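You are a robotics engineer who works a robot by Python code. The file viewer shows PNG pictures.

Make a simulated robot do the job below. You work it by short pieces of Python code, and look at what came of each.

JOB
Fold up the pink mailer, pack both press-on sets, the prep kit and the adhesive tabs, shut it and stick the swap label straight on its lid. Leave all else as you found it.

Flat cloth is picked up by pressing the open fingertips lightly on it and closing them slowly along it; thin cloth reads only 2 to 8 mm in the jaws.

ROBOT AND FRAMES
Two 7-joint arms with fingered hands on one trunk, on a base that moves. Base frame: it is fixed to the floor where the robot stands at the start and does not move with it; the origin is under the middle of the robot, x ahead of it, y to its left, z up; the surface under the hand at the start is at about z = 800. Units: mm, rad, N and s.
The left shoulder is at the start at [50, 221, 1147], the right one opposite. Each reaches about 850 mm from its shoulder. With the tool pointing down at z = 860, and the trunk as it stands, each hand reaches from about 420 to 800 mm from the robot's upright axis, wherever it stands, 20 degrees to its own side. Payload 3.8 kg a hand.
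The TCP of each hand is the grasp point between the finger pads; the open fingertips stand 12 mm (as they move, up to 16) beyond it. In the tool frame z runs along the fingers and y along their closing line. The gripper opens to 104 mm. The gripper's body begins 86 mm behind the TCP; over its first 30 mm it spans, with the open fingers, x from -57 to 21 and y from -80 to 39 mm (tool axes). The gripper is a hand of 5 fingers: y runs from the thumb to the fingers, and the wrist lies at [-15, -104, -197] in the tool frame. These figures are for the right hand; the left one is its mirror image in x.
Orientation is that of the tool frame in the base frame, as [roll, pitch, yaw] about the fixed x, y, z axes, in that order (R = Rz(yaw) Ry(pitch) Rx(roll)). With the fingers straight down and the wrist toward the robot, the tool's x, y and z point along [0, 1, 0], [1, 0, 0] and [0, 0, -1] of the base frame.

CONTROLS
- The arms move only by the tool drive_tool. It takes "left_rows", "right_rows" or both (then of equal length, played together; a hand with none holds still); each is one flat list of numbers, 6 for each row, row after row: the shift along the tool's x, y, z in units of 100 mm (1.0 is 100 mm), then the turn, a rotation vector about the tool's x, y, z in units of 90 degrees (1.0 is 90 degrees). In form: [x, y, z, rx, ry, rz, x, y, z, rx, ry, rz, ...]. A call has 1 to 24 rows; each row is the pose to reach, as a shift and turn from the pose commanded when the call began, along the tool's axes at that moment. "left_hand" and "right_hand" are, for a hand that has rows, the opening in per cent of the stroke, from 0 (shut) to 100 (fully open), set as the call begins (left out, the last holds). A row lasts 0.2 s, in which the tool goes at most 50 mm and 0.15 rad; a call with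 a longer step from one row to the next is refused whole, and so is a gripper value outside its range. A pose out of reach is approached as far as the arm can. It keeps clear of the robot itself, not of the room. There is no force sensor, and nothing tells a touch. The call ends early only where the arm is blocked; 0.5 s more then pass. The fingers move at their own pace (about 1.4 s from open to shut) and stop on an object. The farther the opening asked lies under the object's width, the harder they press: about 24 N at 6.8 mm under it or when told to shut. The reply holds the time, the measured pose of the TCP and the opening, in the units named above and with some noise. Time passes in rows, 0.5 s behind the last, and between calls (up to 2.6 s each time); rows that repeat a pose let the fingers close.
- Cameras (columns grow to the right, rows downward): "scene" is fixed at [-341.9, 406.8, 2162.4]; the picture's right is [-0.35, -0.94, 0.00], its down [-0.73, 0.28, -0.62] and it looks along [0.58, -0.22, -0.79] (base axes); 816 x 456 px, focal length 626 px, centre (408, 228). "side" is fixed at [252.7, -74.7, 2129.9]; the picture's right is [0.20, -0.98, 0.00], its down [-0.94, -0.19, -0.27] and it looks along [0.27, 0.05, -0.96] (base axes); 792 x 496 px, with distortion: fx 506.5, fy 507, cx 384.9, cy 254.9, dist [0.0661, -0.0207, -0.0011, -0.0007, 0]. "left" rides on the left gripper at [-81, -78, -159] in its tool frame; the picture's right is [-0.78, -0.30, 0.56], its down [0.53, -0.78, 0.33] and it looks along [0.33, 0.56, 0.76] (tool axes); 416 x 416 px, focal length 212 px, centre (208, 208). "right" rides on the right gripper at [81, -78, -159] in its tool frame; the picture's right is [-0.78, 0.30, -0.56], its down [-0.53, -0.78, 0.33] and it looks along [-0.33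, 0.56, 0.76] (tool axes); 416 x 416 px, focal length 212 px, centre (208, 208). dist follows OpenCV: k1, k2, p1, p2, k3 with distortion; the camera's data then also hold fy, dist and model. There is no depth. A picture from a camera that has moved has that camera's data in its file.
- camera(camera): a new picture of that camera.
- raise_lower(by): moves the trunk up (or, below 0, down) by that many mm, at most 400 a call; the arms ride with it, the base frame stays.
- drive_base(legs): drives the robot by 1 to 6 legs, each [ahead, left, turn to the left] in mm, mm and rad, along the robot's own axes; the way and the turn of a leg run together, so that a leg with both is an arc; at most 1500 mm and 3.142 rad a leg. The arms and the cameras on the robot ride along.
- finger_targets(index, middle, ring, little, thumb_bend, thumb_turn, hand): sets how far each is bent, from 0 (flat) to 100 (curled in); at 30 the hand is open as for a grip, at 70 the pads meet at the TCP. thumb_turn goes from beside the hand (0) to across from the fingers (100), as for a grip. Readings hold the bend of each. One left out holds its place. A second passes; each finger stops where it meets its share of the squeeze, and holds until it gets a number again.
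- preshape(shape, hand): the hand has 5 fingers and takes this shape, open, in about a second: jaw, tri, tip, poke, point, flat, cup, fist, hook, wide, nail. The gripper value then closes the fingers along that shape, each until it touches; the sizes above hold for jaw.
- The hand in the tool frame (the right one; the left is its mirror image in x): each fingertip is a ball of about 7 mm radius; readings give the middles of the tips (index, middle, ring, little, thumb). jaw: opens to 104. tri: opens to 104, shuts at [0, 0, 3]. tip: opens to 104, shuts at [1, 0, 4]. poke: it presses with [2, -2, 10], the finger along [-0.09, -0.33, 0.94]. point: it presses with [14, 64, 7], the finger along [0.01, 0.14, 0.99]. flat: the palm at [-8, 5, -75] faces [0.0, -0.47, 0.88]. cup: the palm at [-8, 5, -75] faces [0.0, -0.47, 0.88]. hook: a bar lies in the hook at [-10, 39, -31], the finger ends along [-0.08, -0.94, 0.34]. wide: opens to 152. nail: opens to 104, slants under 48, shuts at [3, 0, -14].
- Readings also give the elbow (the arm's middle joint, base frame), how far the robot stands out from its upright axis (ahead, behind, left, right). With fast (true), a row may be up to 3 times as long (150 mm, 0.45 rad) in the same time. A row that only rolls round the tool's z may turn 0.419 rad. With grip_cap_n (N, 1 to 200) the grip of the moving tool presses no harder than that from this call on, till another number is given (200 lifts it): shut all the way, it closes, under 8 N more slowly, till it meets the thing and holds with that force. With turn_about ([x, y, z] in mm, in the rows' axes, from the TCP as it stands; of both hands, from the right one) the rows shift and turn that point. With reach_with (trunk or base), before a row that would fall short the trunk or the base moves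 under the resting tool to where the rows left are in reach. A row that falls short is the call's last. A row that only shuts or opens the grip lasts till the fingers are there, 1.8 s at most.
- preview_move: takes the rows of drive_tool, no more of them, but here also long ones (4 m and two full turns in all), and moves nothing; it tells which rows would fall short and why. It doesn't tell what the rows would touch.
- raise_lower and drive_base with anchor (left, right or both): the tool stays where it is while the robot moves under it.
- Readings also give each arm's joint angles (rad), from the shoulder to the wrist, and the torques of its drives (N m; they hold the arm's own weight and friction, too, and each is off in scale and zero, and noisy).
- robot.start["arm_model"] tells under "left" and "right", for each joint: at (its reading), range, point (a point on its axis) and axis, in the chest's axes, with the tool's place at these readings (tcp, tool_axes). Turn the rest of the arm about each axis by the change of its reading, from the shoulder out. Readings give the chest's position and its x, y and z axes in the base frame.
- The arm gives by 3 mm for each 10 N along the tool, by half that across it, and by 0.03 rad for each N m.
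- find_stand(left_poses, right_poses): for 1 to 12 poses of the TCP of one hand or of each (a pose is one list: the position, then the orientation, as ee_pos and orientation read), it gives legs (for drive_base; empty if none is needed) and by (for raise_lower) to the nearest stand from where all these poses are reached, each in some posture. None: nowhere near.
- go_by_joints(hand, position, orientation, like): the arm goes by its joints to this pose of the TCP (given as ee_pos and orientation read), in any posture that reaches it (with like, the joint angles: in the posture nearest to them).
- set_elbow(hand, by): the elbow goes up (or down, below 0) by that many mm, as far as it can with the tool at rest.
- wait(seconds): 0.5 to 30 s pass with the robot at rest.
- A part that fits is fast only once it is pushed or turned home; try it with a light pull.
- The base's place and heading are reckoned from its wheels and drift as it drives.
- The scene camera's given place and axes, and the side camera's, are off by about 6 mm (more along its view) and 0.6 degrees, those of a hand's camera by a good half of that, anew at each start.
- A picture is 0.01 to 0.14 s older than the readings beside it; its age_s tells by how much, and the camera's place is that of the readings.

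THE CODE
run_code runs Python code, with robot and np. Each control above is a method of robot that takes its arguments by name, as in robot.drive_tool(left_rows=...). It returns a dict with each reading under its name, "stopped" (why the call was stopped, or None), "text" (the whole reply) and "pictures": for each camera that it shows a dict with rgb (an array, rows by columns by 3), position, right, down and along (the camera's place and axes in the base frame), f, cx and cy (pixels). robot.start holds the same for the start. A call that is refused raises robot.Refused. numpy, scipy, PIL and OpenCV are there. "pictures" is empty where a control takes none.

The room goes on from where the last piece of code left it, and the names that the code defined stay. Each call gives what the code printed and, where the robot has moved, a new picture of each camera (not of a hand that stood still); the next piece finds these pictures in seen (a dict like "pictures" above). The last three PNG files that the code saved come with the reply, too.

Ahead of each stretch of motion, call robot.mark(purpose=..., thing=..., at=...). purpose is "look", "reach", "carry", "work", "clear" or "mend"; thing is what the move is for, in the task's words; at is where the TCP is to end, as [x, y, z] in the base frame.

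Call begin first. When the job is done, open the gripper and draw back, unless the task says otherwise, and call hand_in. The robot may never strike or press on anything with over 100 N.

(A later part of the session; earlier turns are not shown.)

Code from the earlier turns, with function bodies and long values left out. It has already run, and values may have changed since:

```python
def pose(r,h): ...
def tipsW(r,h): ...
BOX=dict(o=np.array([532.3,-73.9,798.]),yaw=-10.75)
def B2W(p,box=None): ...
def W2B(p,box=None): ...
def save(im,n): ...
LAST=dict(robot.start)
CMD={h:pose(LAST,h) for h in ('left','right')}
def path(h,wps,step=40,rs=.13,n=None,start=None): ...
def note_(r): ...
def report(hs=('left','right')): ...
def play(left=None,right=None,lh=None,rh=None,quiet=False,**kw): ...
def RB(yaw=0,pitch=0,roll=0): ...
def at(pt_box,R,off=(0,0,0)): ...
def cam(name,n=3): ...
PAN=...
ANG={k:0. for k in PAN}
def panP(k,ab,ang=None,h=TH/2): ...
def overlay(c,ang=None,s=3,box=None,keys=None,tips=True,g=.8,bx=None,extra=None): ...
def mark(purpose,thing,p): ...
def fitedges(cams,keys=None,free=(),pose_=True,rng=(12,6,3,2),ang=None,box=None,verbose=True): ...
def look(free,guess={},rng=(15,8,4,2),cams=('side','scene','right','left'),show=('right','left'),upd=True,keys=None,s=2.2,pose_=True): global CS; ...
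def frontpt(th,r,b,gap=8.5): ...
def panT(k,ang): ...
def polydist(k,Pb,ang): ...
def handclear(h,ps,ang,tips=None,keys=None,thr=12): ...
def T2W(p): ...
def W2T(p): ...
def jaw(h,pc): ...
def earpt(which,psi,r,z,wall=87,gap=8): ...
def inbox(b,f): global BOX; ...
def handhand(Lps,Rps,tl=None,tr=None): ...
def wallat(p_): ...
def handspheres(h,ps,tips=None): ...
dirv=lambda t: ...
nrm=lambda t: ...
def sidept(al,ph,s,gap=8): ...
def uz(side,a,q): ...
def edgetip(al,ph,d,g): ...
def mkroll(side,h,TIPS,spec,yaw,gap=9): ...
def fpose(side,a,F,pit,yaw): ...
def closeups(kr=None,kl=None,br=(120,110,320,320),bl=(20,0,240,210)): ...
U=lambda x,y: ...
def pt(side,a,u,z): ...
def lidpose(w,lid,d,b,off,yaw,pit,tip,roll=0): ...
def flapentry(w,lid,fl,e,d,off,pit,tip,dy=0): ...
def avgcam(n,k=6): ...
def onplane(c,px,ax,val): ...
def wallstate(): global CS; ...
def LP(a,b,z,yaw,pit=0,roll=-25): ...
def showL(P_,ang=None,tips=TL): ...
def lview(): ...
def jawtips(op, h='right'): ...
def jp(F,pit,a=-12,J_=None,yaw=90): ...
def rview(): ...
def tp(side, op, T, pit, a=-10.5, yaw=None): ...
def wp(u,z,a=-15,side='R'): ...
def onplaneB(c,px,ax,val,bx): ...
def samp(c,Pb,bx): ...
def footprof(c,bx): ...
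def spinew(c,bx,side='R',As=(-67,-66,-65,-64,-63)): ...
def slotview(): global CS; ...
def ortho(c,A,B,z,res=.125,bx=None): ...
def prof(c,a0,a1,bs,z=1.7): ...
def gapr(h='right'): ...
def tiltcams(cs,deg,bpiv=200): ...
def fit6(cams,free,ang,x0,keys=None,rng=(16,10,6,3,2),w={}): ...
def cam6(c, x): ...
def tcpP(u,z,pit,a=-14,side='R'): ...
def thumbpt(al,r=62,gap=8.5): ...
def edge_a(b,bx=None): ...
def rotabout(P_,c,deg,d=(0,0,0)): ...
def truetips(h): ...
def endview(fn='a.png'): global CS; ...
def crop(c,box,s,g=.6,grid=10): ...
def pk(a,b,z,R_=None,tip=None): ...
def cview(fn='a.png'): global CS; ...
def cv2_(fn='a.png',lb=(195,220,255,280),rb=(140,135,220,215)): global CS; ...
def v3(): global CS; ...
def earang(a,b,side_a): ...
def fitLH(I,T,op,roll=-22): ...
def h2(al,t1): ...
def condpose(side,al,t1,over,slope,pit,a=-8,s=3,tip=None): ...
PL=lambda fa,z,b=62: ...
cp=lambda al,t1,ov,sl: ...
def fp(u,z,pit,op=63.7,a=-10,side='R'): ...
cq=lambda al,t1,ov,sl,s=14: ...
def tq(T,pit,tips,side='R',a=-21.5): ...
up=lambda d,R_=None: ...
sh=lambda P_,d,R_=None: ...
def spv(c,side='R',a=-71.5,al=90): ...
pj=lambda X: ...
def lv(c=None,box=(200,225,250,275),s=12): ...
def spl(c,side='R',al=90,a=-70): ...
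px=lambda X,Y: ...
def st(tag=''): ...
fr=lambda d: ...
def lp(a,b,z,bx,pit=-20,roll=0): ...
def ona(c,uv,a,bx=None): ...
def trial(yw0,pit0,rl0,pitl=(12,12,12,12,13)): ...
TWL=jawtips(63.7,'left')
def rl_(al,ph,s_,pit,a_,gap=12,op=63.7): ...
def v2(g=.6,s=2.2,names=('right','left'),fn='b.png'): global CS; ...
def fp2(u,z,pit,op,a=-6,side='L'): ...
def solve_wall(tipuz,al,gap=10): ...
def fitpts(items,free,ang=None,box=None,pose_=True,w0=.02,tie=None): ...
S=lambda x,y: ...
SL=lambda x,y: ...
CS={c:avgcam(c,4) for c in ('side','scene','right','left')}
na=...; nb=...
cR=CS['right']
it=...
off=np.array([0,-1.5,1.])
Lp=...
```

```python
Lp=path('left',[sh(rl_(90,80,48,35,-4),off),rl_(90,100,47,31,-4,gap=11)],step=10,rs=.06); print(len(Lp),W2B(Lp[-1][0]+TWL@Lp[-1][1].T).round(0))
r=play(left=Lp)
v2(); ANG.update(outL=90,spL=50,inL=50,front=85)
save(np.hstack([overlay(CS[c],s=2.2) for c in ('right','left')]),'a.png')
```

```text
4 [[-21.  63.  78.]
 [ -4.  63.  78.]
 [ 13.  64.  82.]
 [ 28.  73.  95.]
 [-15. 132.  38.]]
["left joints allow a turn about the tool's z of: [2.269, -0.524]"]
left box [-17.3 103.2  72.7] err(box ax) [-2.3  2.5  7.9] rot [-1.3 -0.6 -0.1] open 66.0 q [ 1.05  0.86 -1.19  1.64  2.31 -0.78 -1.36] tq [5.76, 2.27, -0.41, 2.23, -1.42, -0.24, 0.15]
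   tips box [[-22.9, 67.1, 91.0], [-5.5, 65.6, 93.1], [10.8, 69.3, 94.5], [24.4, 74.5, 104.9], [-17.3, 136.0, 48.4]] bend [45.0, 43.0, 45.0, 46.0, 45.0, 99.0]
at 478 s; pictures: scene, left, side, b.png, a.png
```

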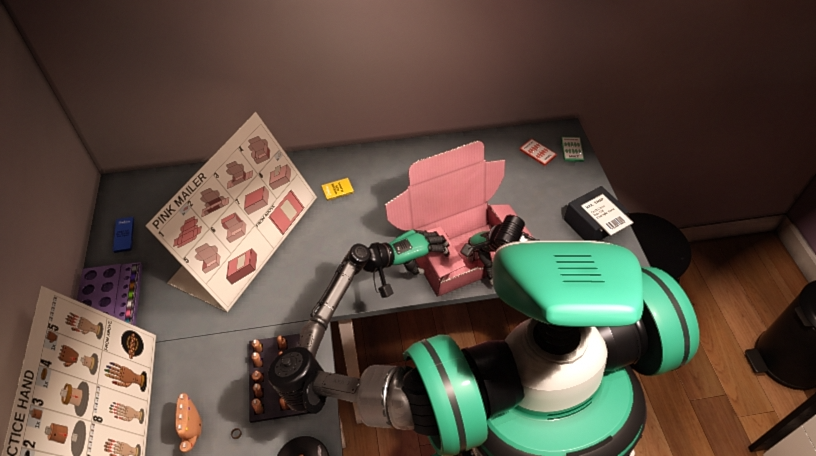

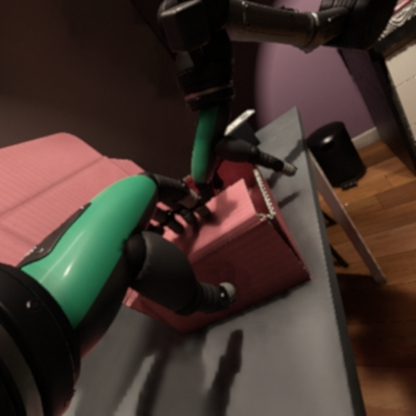

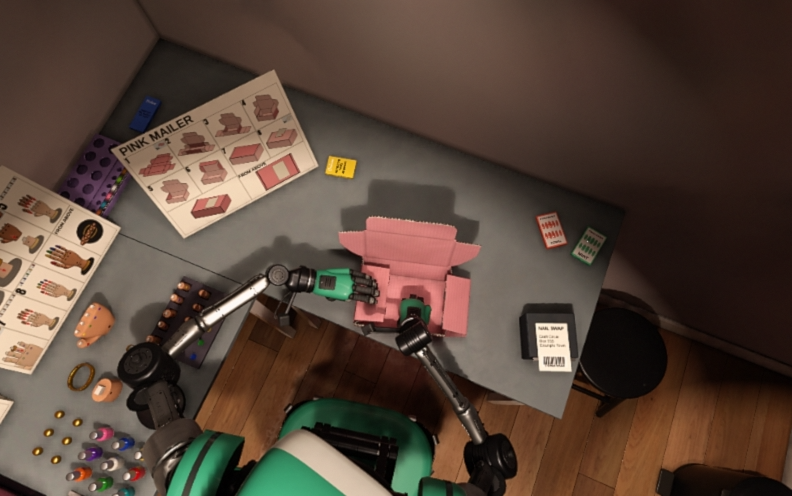

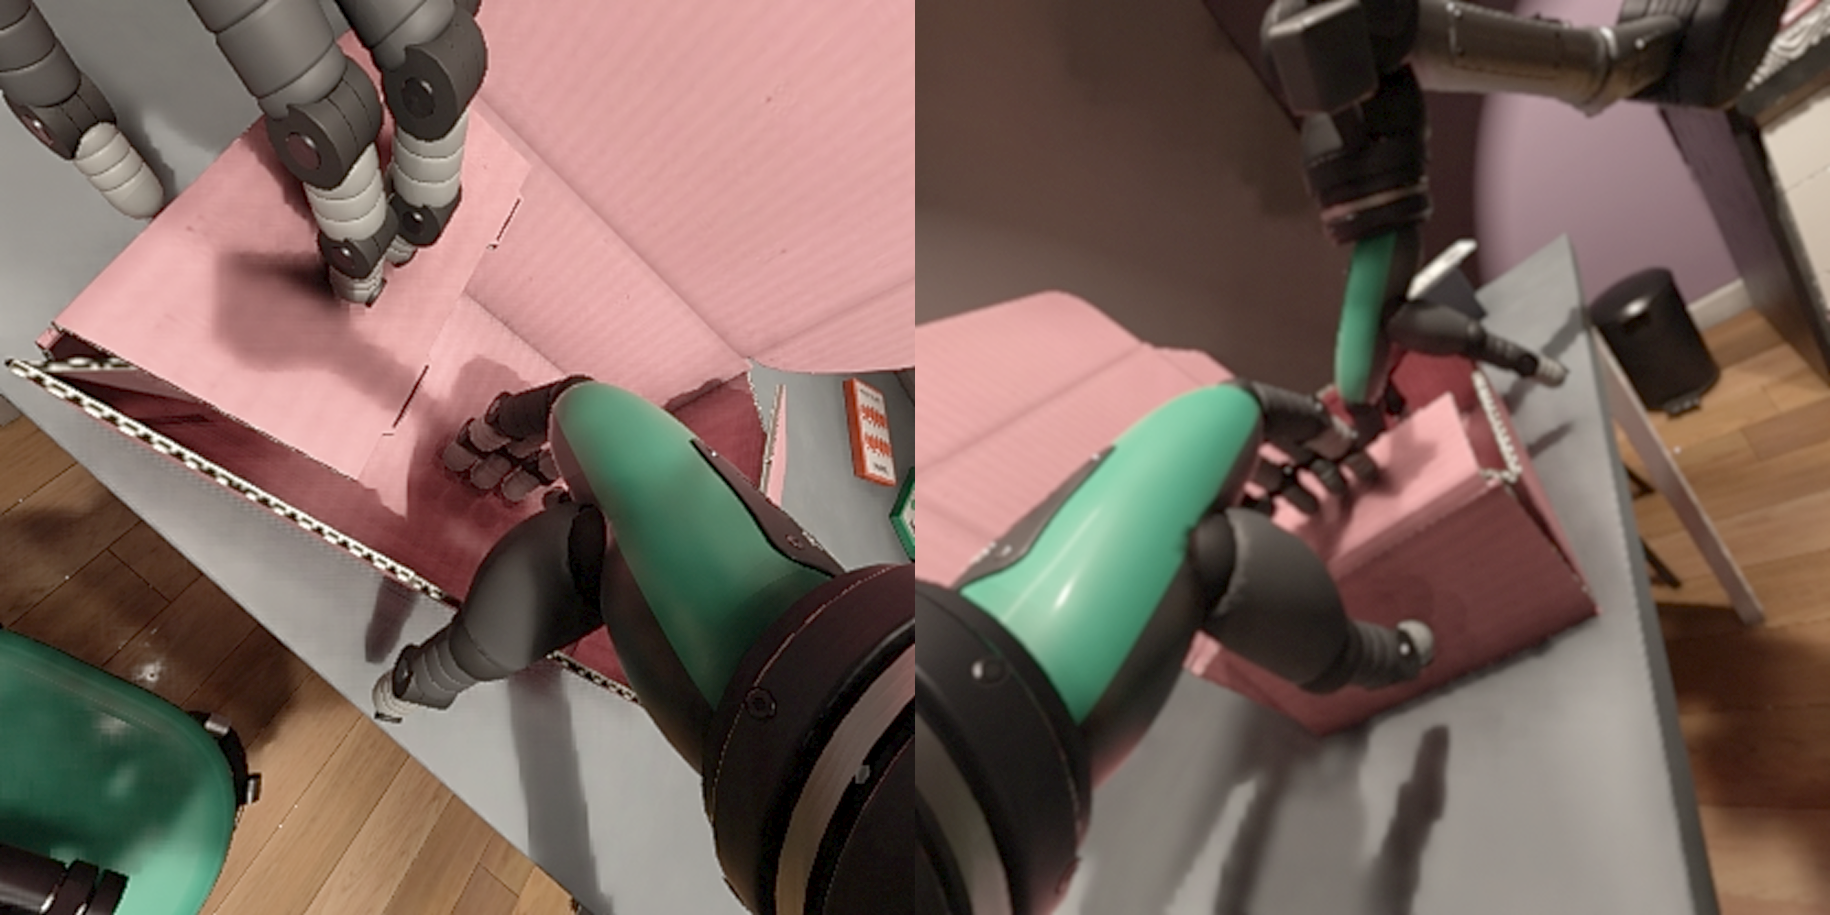

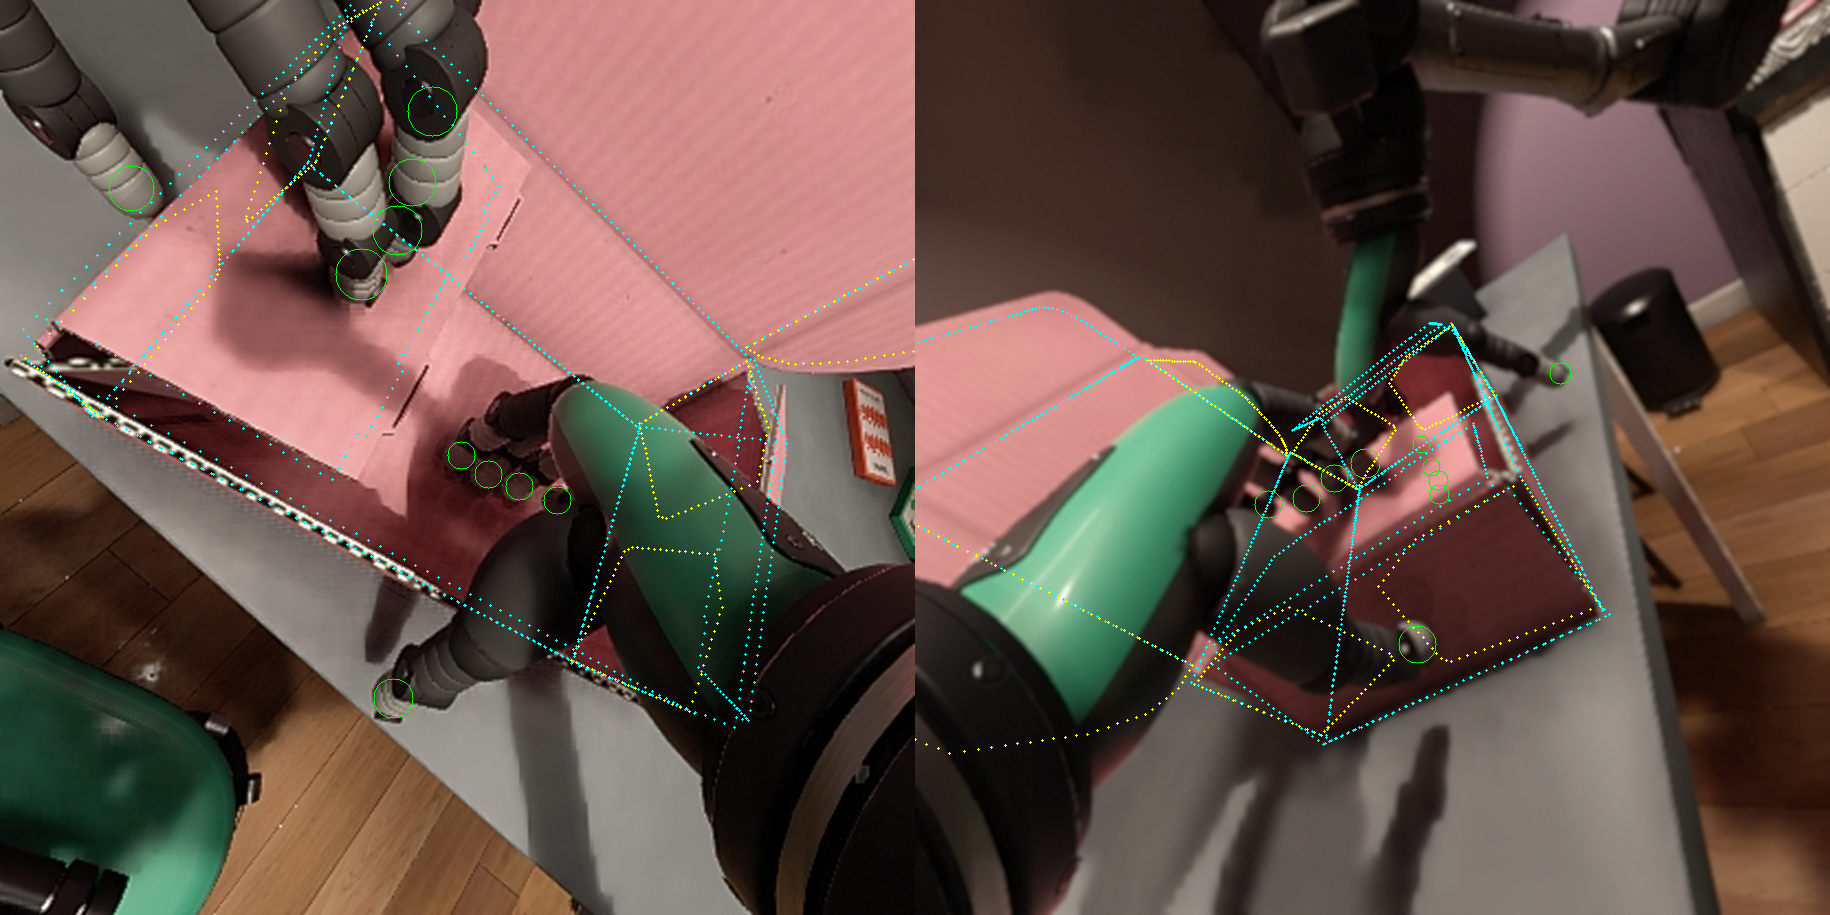

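```python
mark('mend','left side wall',fp2(97,88,29,112.5,-3))
PA=fp2(68,88,31,88,-3); PB=fp2(88,89,30,112.5,-3); PC=fp2(97,87,29,112.5,-3)
print(handhand([PC],[pose(LAST,'right')],jawtips(112.5,'left'),None))
r=play(left=path('left',[PA],n=2),lh=58)
r=play(left=path('left',[PB],n=2)+[PC],lh=74)
v2()
```

```text
9
["left joints allow a turn about the tool's z of: [2.269, -0.524]"]
left box [-16.8  98.9  67.4] err(box ax) [-2.8  1.5  1.3] rot [-0.6 -0.2 -0.2] open 92.6 q [ 1.06  0.85 -1.2   1.64  2.29 -0.78 -1.34] tq [11.09, 2.47, 3.59, 3.93, -0.14, -0.04, 0.28]
   tips box [[-22.1, 49.7, 94.0], [-6.0, 48.5, 93.3], [11.0, 55.1, 94.2], [24.8, 63.2, 108.1], [-16.6, 141.4, 37.9]] bend [33.0, 32.0, 36.0, 38.0, 36.0, 98.0]
["left joints allow a turn about the tool's z of: [2.269, -0.524]"]
left box [-17.   78.2  54.6] err(box ax) [-3.   0.8 -1.7] rot [ 0.5 -0.  -0.2] open 116.1 q [ 1.13  0.8  -1.29  1.62  2.23 -0.72 -1.27] tq [13.06, 3.29, 4.73, 3.94, 0.54, 0.05, 0.33]
   tips box [[-23.5, 24.2, 83.9], [-6.0, 23.5, 82.9], [10.9, 26.2, 82.7], [26.0, 35.9, 102.7], [-17.2, 130.8, 26.0]] bend [30.0, 29.0, 30.0, 26.0, 38.0, 97.0]
at 481 s; pictures: scene, left, side, b.png
```

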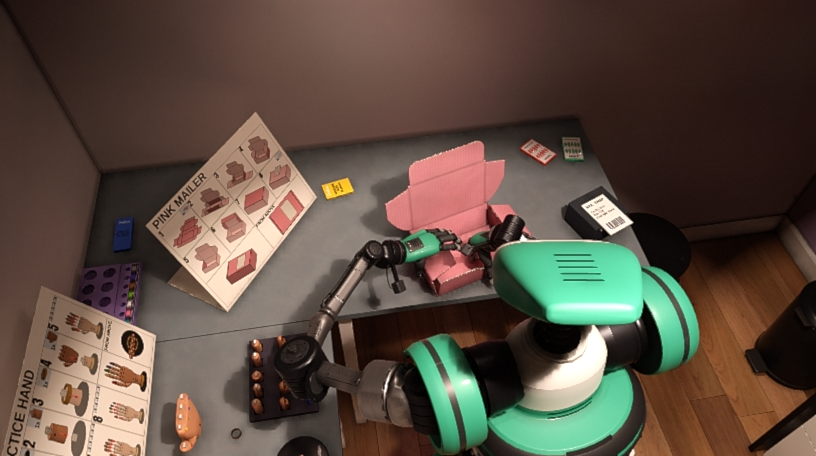

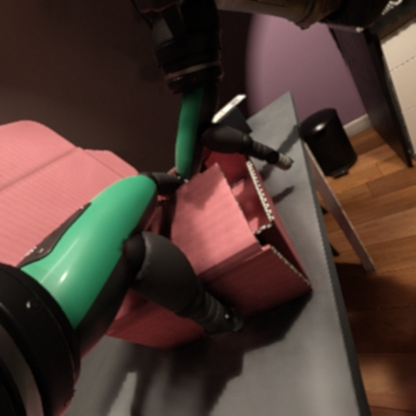

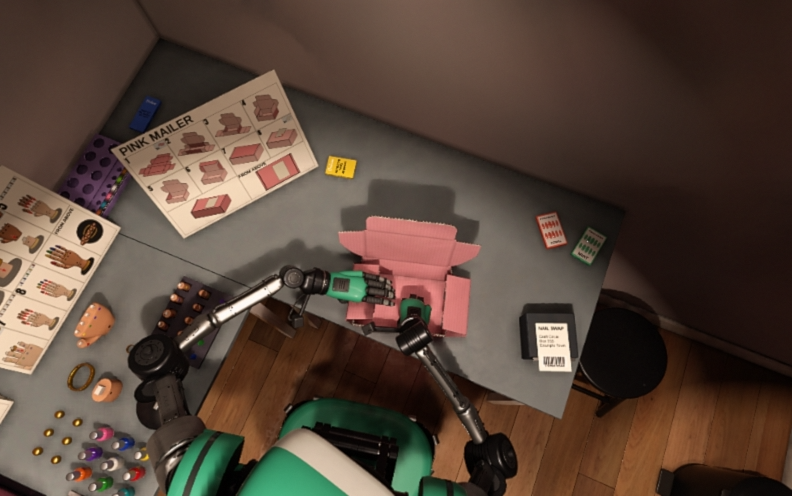

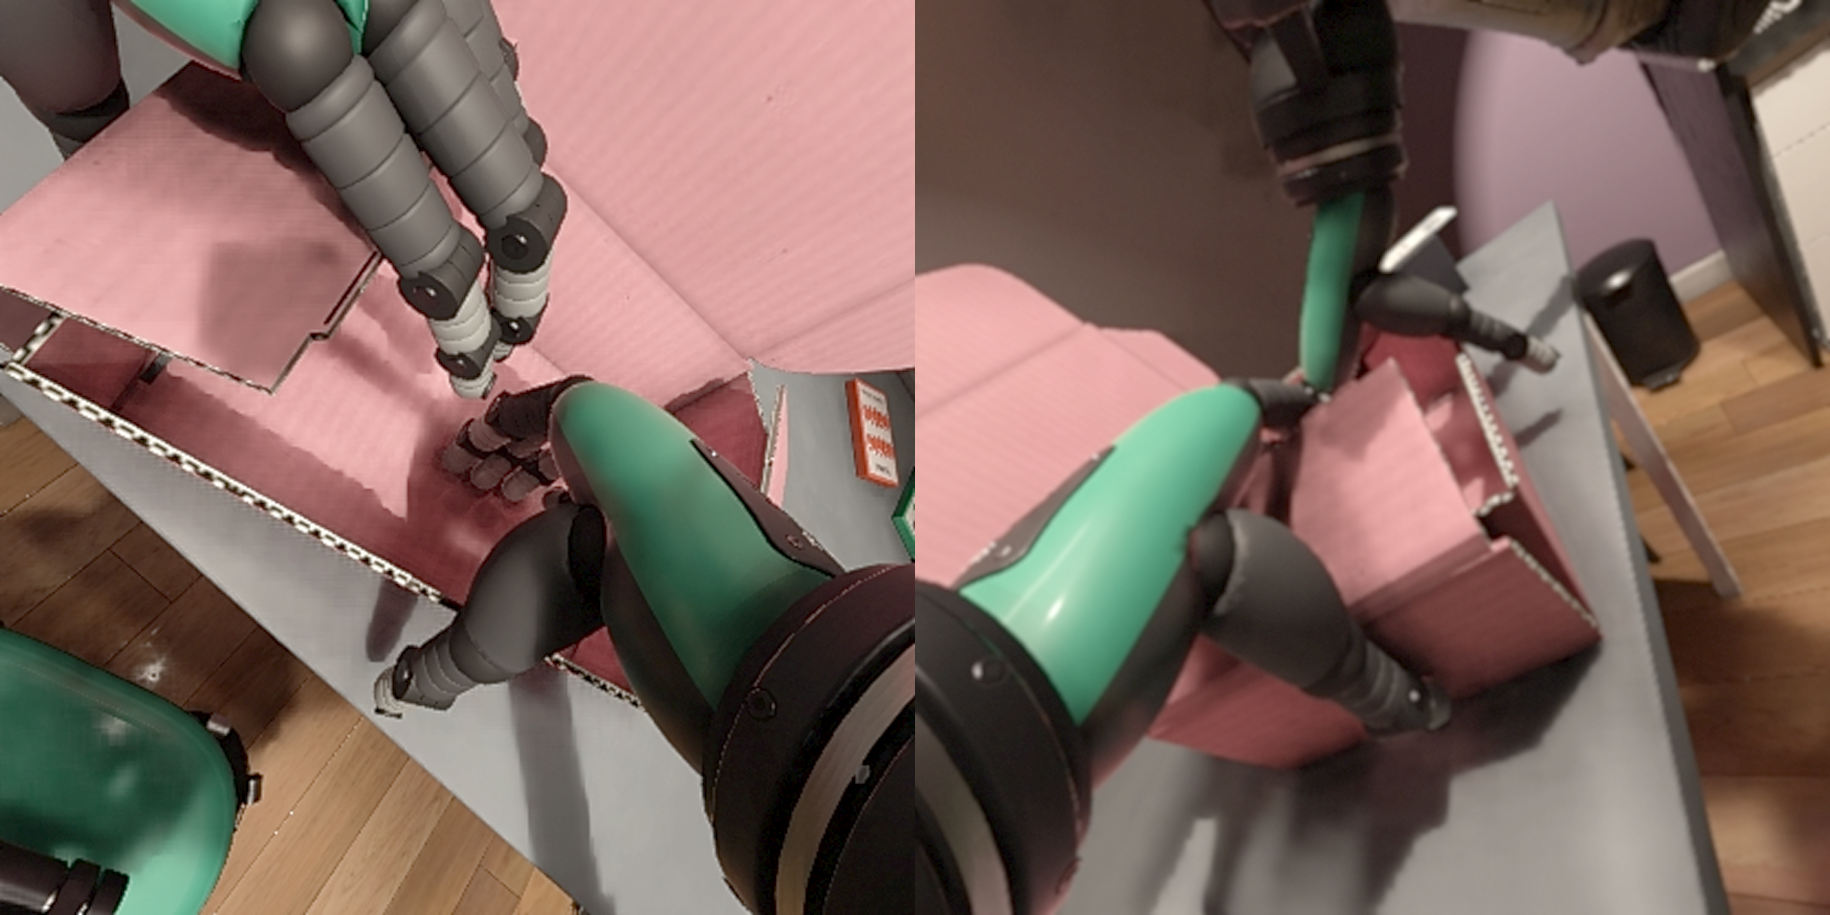

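```python
cR,cL=CS['right'],CS['left']
pL,RL_=pose(LAST,'left')
for nm,uv,a in (('MCP',(298,50),-27),('PIP',(425,291),-33),('DIP',(456,362),-31),('tip',(470,378),-23.5),('mPIP',(521,242),-14),('mDIP',(515,327),-13)):
    q=ona(cR,np.array(uv)/2.2,a); print(nm,'u,z',round(118.5-q[1],1),round(q[2],1),'tool',(RL_.T@(B2W(q)-pL)).round(1))
it=[(cR,'inL',(-69,269.5),S(271,391)),(cR,'inL',(-52,272),S(326,337)),(cL,'inL',(-69,269.5),SL(1394,359)),(cL,'outL',(-75.5,192),SL(1510,541)),(cL,'inL',(-71.5,199),SL(1490,541)),(cL,'outL',(-75.5,118.5),SL(1600,635))]
nb,na=fitpts(it,['outL','inL'],ang={**ANG,'outL':75,'inL':35,'spL':35},tie=('spL','inL'),pose_=False)
E=panP('inL',np.array([[0,269.5],[0,199.]]),na); print('E,h2',(118.5-E[:,1]).round(1),E[:,2].round(1))
save(np.hstack([overlay(CS[c],na,s=2.2) for c in ('right','left')]),'a.png')
C,r_=handspheres('left',(pL,RL_)); Cb=W2B(C); print(np.c_[Cb[:,0],118.5-Cb[:,1],Cb[:,2],r_][38:].round(0))
```

```text
MCP u,z 27.1 136.0 tool [-10.   27.3 -77.8]
PIP u,z 65.4 115.0 tool [-15.9  50.9 -41.1]
DIP u,z 83.6 96.8 tool [-13.9  58.2 -16.4]
tip u,z 93.4 83.0 tool [-6.3 60.2  0.4]
mPIP u,z 77.1 125.3 tool [  3.1  66.  -44.6]
mDIP u,z 93.1 101.3 tool [  4.2  68.6 -15.8]
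[510.5 -64.6 798. ] 5.0 {'outL': 77.3, 'inL': 38.9} res [ 0.8  0.3  0.8 -2.5  2.6  0.5  4.7  2.4  0.2 -4.7  6.3  1.3]
E,h2 [ 50.9 -13. ] [108.5  78.8]
[[-17. -12.  26.   8.]
 [-21. -16.  48.   8.]
 [-24. -19.  70.   9.]
 [-28. -23.  93.  10.]
 [-32. -27. 115.  10.]]
at 481 s; pictures: a.png
```

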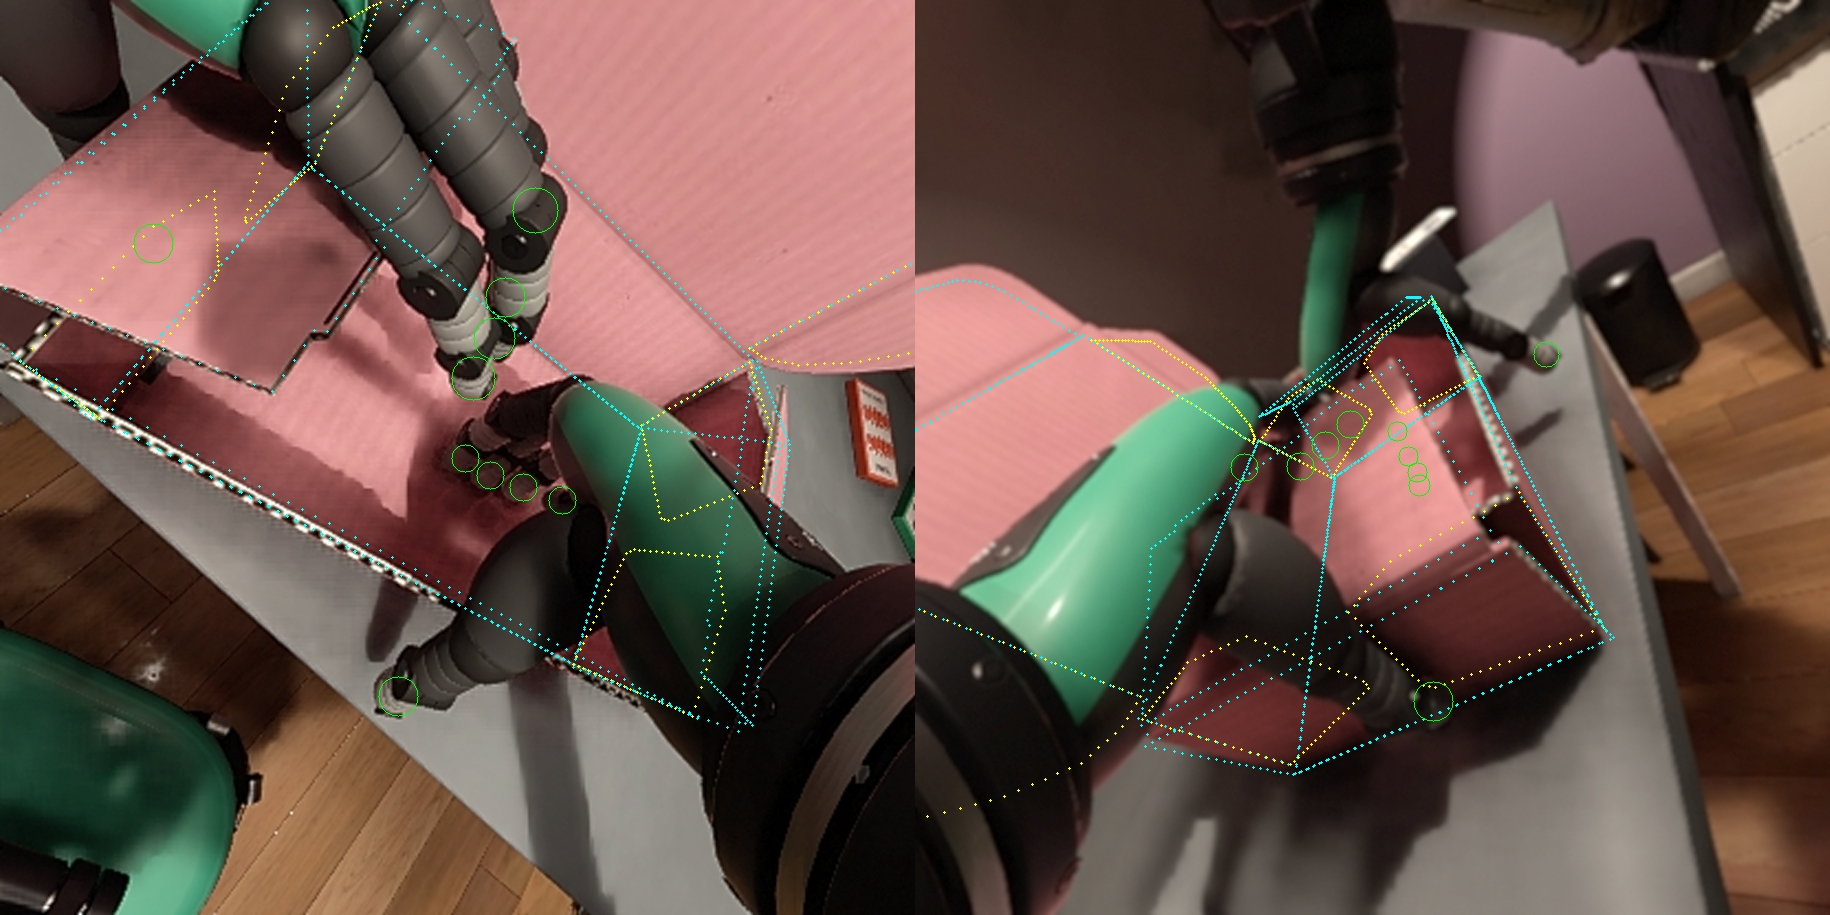

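```python
def tpL(opct,u,z,pit,a=-3):
    T=jawtips(opct*1.52,'left'); return at(uz('L',a-11,(u,z)),RB(-90,pit),T[4])
def wallfit(guess=None,show=True):
    global CS
    CS={c:cam(c) for c in ('side','scene','right','left')}
    g={**ANG,**(guess or {})}
    nb,na=fitedges([CS['right'],CS['left']],free=['outL','inL'],ang=g,keys=['outL','inL'],rng=(8,5,3,2),pose_=False)
    if show:
        save(np.hstack([overlay(CS[c],na,s=2.2,keys=['outL','spL','inL','feL','beL'],g=.65) for c in ('right','left')]),'a.png')
    return na
print(W2B(CMD['left'][0]+CMD['left'][1]@jawtips(112.5,'left')[4]).round(1))
r=play(left=path('left',[tpL(68,-12,28,26)],n=2),lh=68)
r=play(left=path('left',[tpL(63,-12,28,22)],n=2),lh=63)
na=wallfit({'outL':84,'spL':47,'inL':47,'feL':88,'beL':86})
```

```text
[-14.  134.4  25.6]
["left joints allow a turn about the tool's z of: [2.269, -0.349]"]
left box [-16.9  78.2  53.8] err(box ax) [-2.9  0.9 -2.3] rot [ 0.3  0.1 -0.2] open 111.2 q [ 1.17  0.79 -1.33  1.63  2.17 -0.73 -1.19] tq [13.07, 2.0, 6.09, 3.53, 0.68, 0.42, 0.32]
   tips box [[-23.9, 25.4, 78.4], [-6.0, 22.6, 77.2], [10.8, 25.6, 79.4], [26.5, 33.1, 97.8], [-17.2, 131.3, 27.7]] bend [32.0, 29.0, 31.0, 27.0, 38.0, 97.0]
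["left joints allow a turn about the tool's z of: [2.443, -0.349]"]
left box [-15.6  81.5  50.3] err(box ax) [-1.6  2.1 -1.7] rot [0.5 0.2 0.2] open 89.7 q [ 1.23  0.79 -1.38  1.64  2.09 -0.73 -1.1 ] tq [13.5, 0.66, 5.59, 4.01, 0.68, 0.25, 0.14]
   tips box [[-20.9, 31.8, 65.0], [-4.5, 34.3, 65.2], [11.6, 37.0, 68.5], [28.1, 33.5, 90.9], [-17.2, 129.4, 27.6]] bend [35.0, 37.0, 39.0, 27.0, 35.0, 97.0]
fit [510.5 -64.6 798. ] 5.0 {'outL': np.float64(81.2), 'inL': np.float64(47.7)} n [7, 5] med 0.55
at 483 s; pictures: scene, left, side, a.png
```

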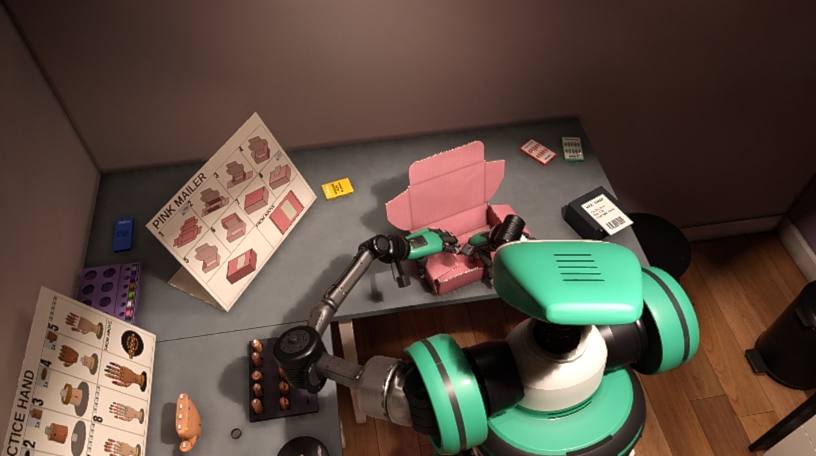

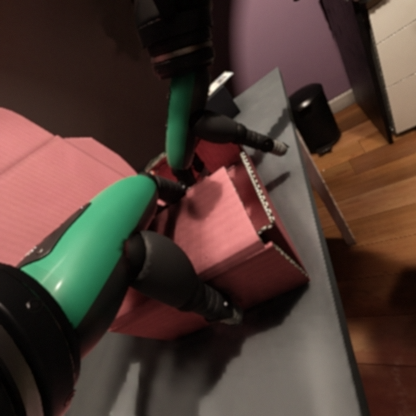

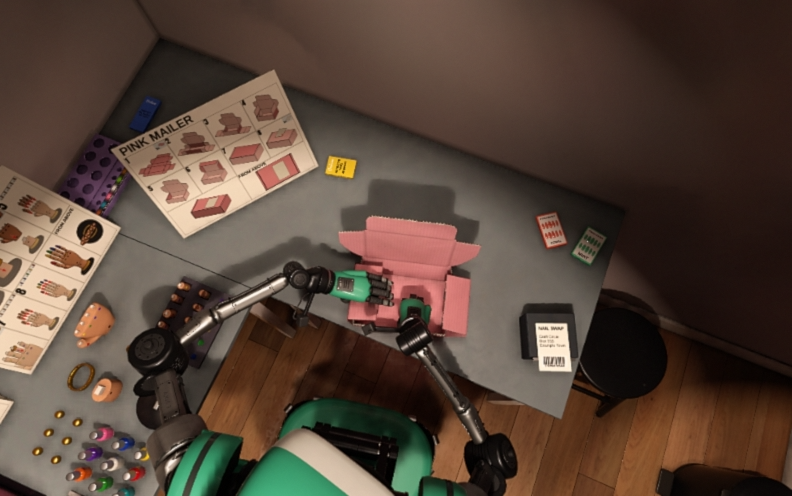

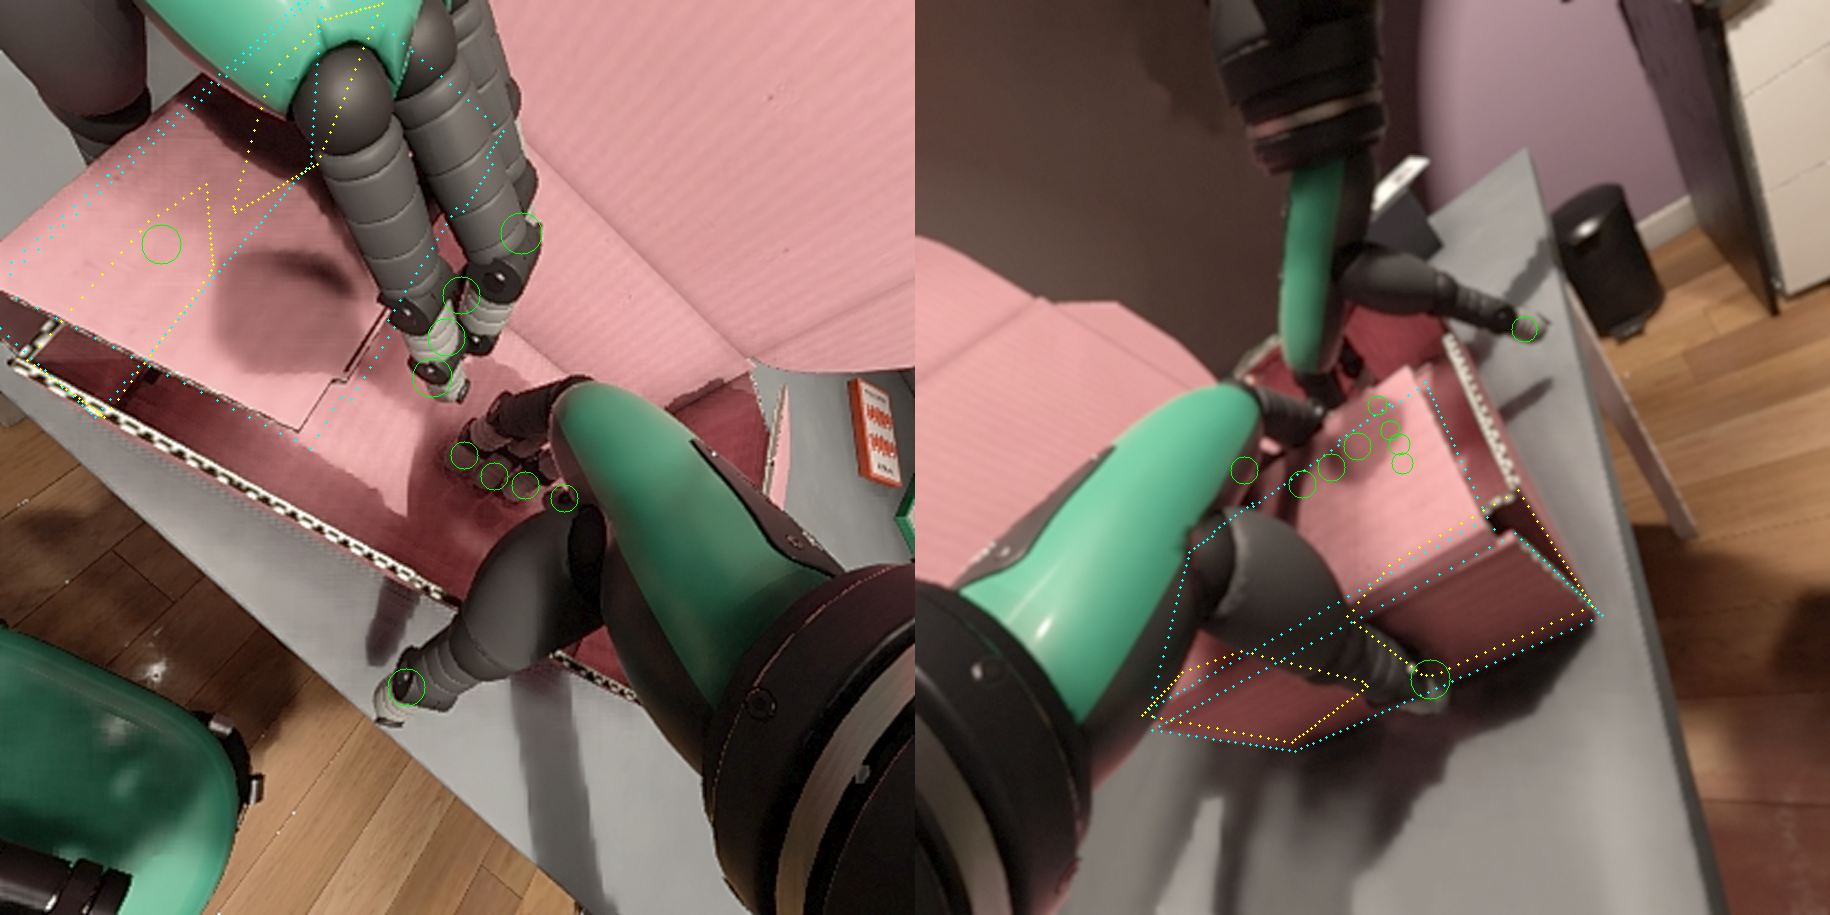

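```python
cR,cL=CS['right'],CS['left']
it=[(cR,'inL',(-69,269.5),S(300,430)),(cR,'inL',(-52,272),S(345,381)),(cR,'inL',(-26,272),S(391,311)),(cL,'inL',(-69,269.5),SL(1410,366)),(cL,'outL',(-75.5,192),SL(1512,535)),(cL,'outL',(-75.5,118.5),SL(1594,613))]
nb,na=fitpts(it,['outL','inL'],ang={**ANG,'outL':78,'inL':42,'spL':42},tie=('spL','inL'),pose_=False)
Ez=lambda al,tot:sidept(al,tot-al,70.5,0)
En=Ez(na['outL'],na['outL']+2*na['inL']); print('E',En.round(1))
pC,RC=CMD['left']; ct=RC.T@(B2W(uz('L',-3,En))-pose(LAST,'left')[0]); print('contact in tool',ct.round(1))
T63=jawtips(100,'left')
for al,tot,pit in ((83,176,14),(84,190,6),(84,196,2)):
    P_=at(uz('L',-3,Ez(al,tot)),RB(-90,pit),ct); tb=W2B(P_[0]+T63@P_[1].T); print(Ez(al,tot).round(),'TCP',W2B(P_[0]).round(),'F',(118.5-tb[1,1]).round(),tb[1,2].round(),'T',(118.5-tb[4,1]).round(),tb[4,2].round(),handclear('left',P_,{**ANG,'outL':al,'spL':(tot-al)/2,'inL':(tot-al)/2},T63,keys=['outL','spL','inL'],thr=15),handhand([P_],[pose(LAST,'right')],T63,None))
print(118.5-W2B(CMD['left'][0])[1])
```

```text
[510.5 -64.6 798. ] 5.0 {'outL': 79.7, 'inL': 44.5} res [ 1.7  1.2  1.7 -0.1  1.9 -2.7  1.7  2.3  3.   2.1  3.7  1.1]
E [59.9 93. ]
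contact in tool [ 12.6  37.2 -31. ]
[66. 84.] TCP [-16.  81.  45.] F 94.0 55.0 T -19.0 29.0 {'outL': (-3.2, 40), 'spL': (-3.2, 40), 'inL': (-1.7, 20)} 16
[67. 67.] TCP [-16.  85.  32.] F 91.0 34.0 T -25.0 23.0 {'outL': (-1.9, 40), 'spL': (-0.6, 40), 'inL': (-1.7, 20)} 22
[65. 59.] TCP [-16.  89.  27.] F 87.0 25.0 T -29.0 22.0 {'outL': (-0.7, 40), 'spL': (1.3, 40), 'inL': (-1.7, 20)} 26
39.0939338483182
at 483 s; pictures: none, as the robot has not moved
```

```python
W=[at(uz('L',-1,Ez(al,tot)),RB(-90,pit),ct) for al,tot,pit in ((83,177,14),(84,191,6))]
Lp=path('left',W,step=7,rs=.06); print(len(Lp))
mark('work','left inner wall',Lp[-1])
r=play(left=Lp)
v2(); ANG.update(outL=84,spL=53,inL=53)
save(np.hstack([overlay(CS[c],s=2.2,keys=['outL','spL','inL','feL','beL','back','lid'],g=.65) for c in ('right','left')]),'a.png')
```

```text
5
["left joints allow a turn about the tool's z of: [2.443, -2.269]"]
left box [-14.8  83.4  37.2] err(box ax) [-1.2 -2.2  6.5] rot [-0.2 -0.1  0.1] open 94.2 q [ 1.43  0.71 -1.57  1.64  1.86 -0.79 -0.79] tq [7.34, 2.83, -0.29, 1.43, -0.83, -1.56, 0.04]
   tips box [[-19.5, 26.6, 39.8], [-3.9, 31.1, 38.1], [12.3, 35.7, 43.1], [28.4, 25.6, 65.9], [-15.5, 136.2, 28.1]] bend [32.0, 36.0, 39.0, 27.0, 36.0, 98.0]
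at 485 s; pictures: scene, left, side, b.png, a.png
```

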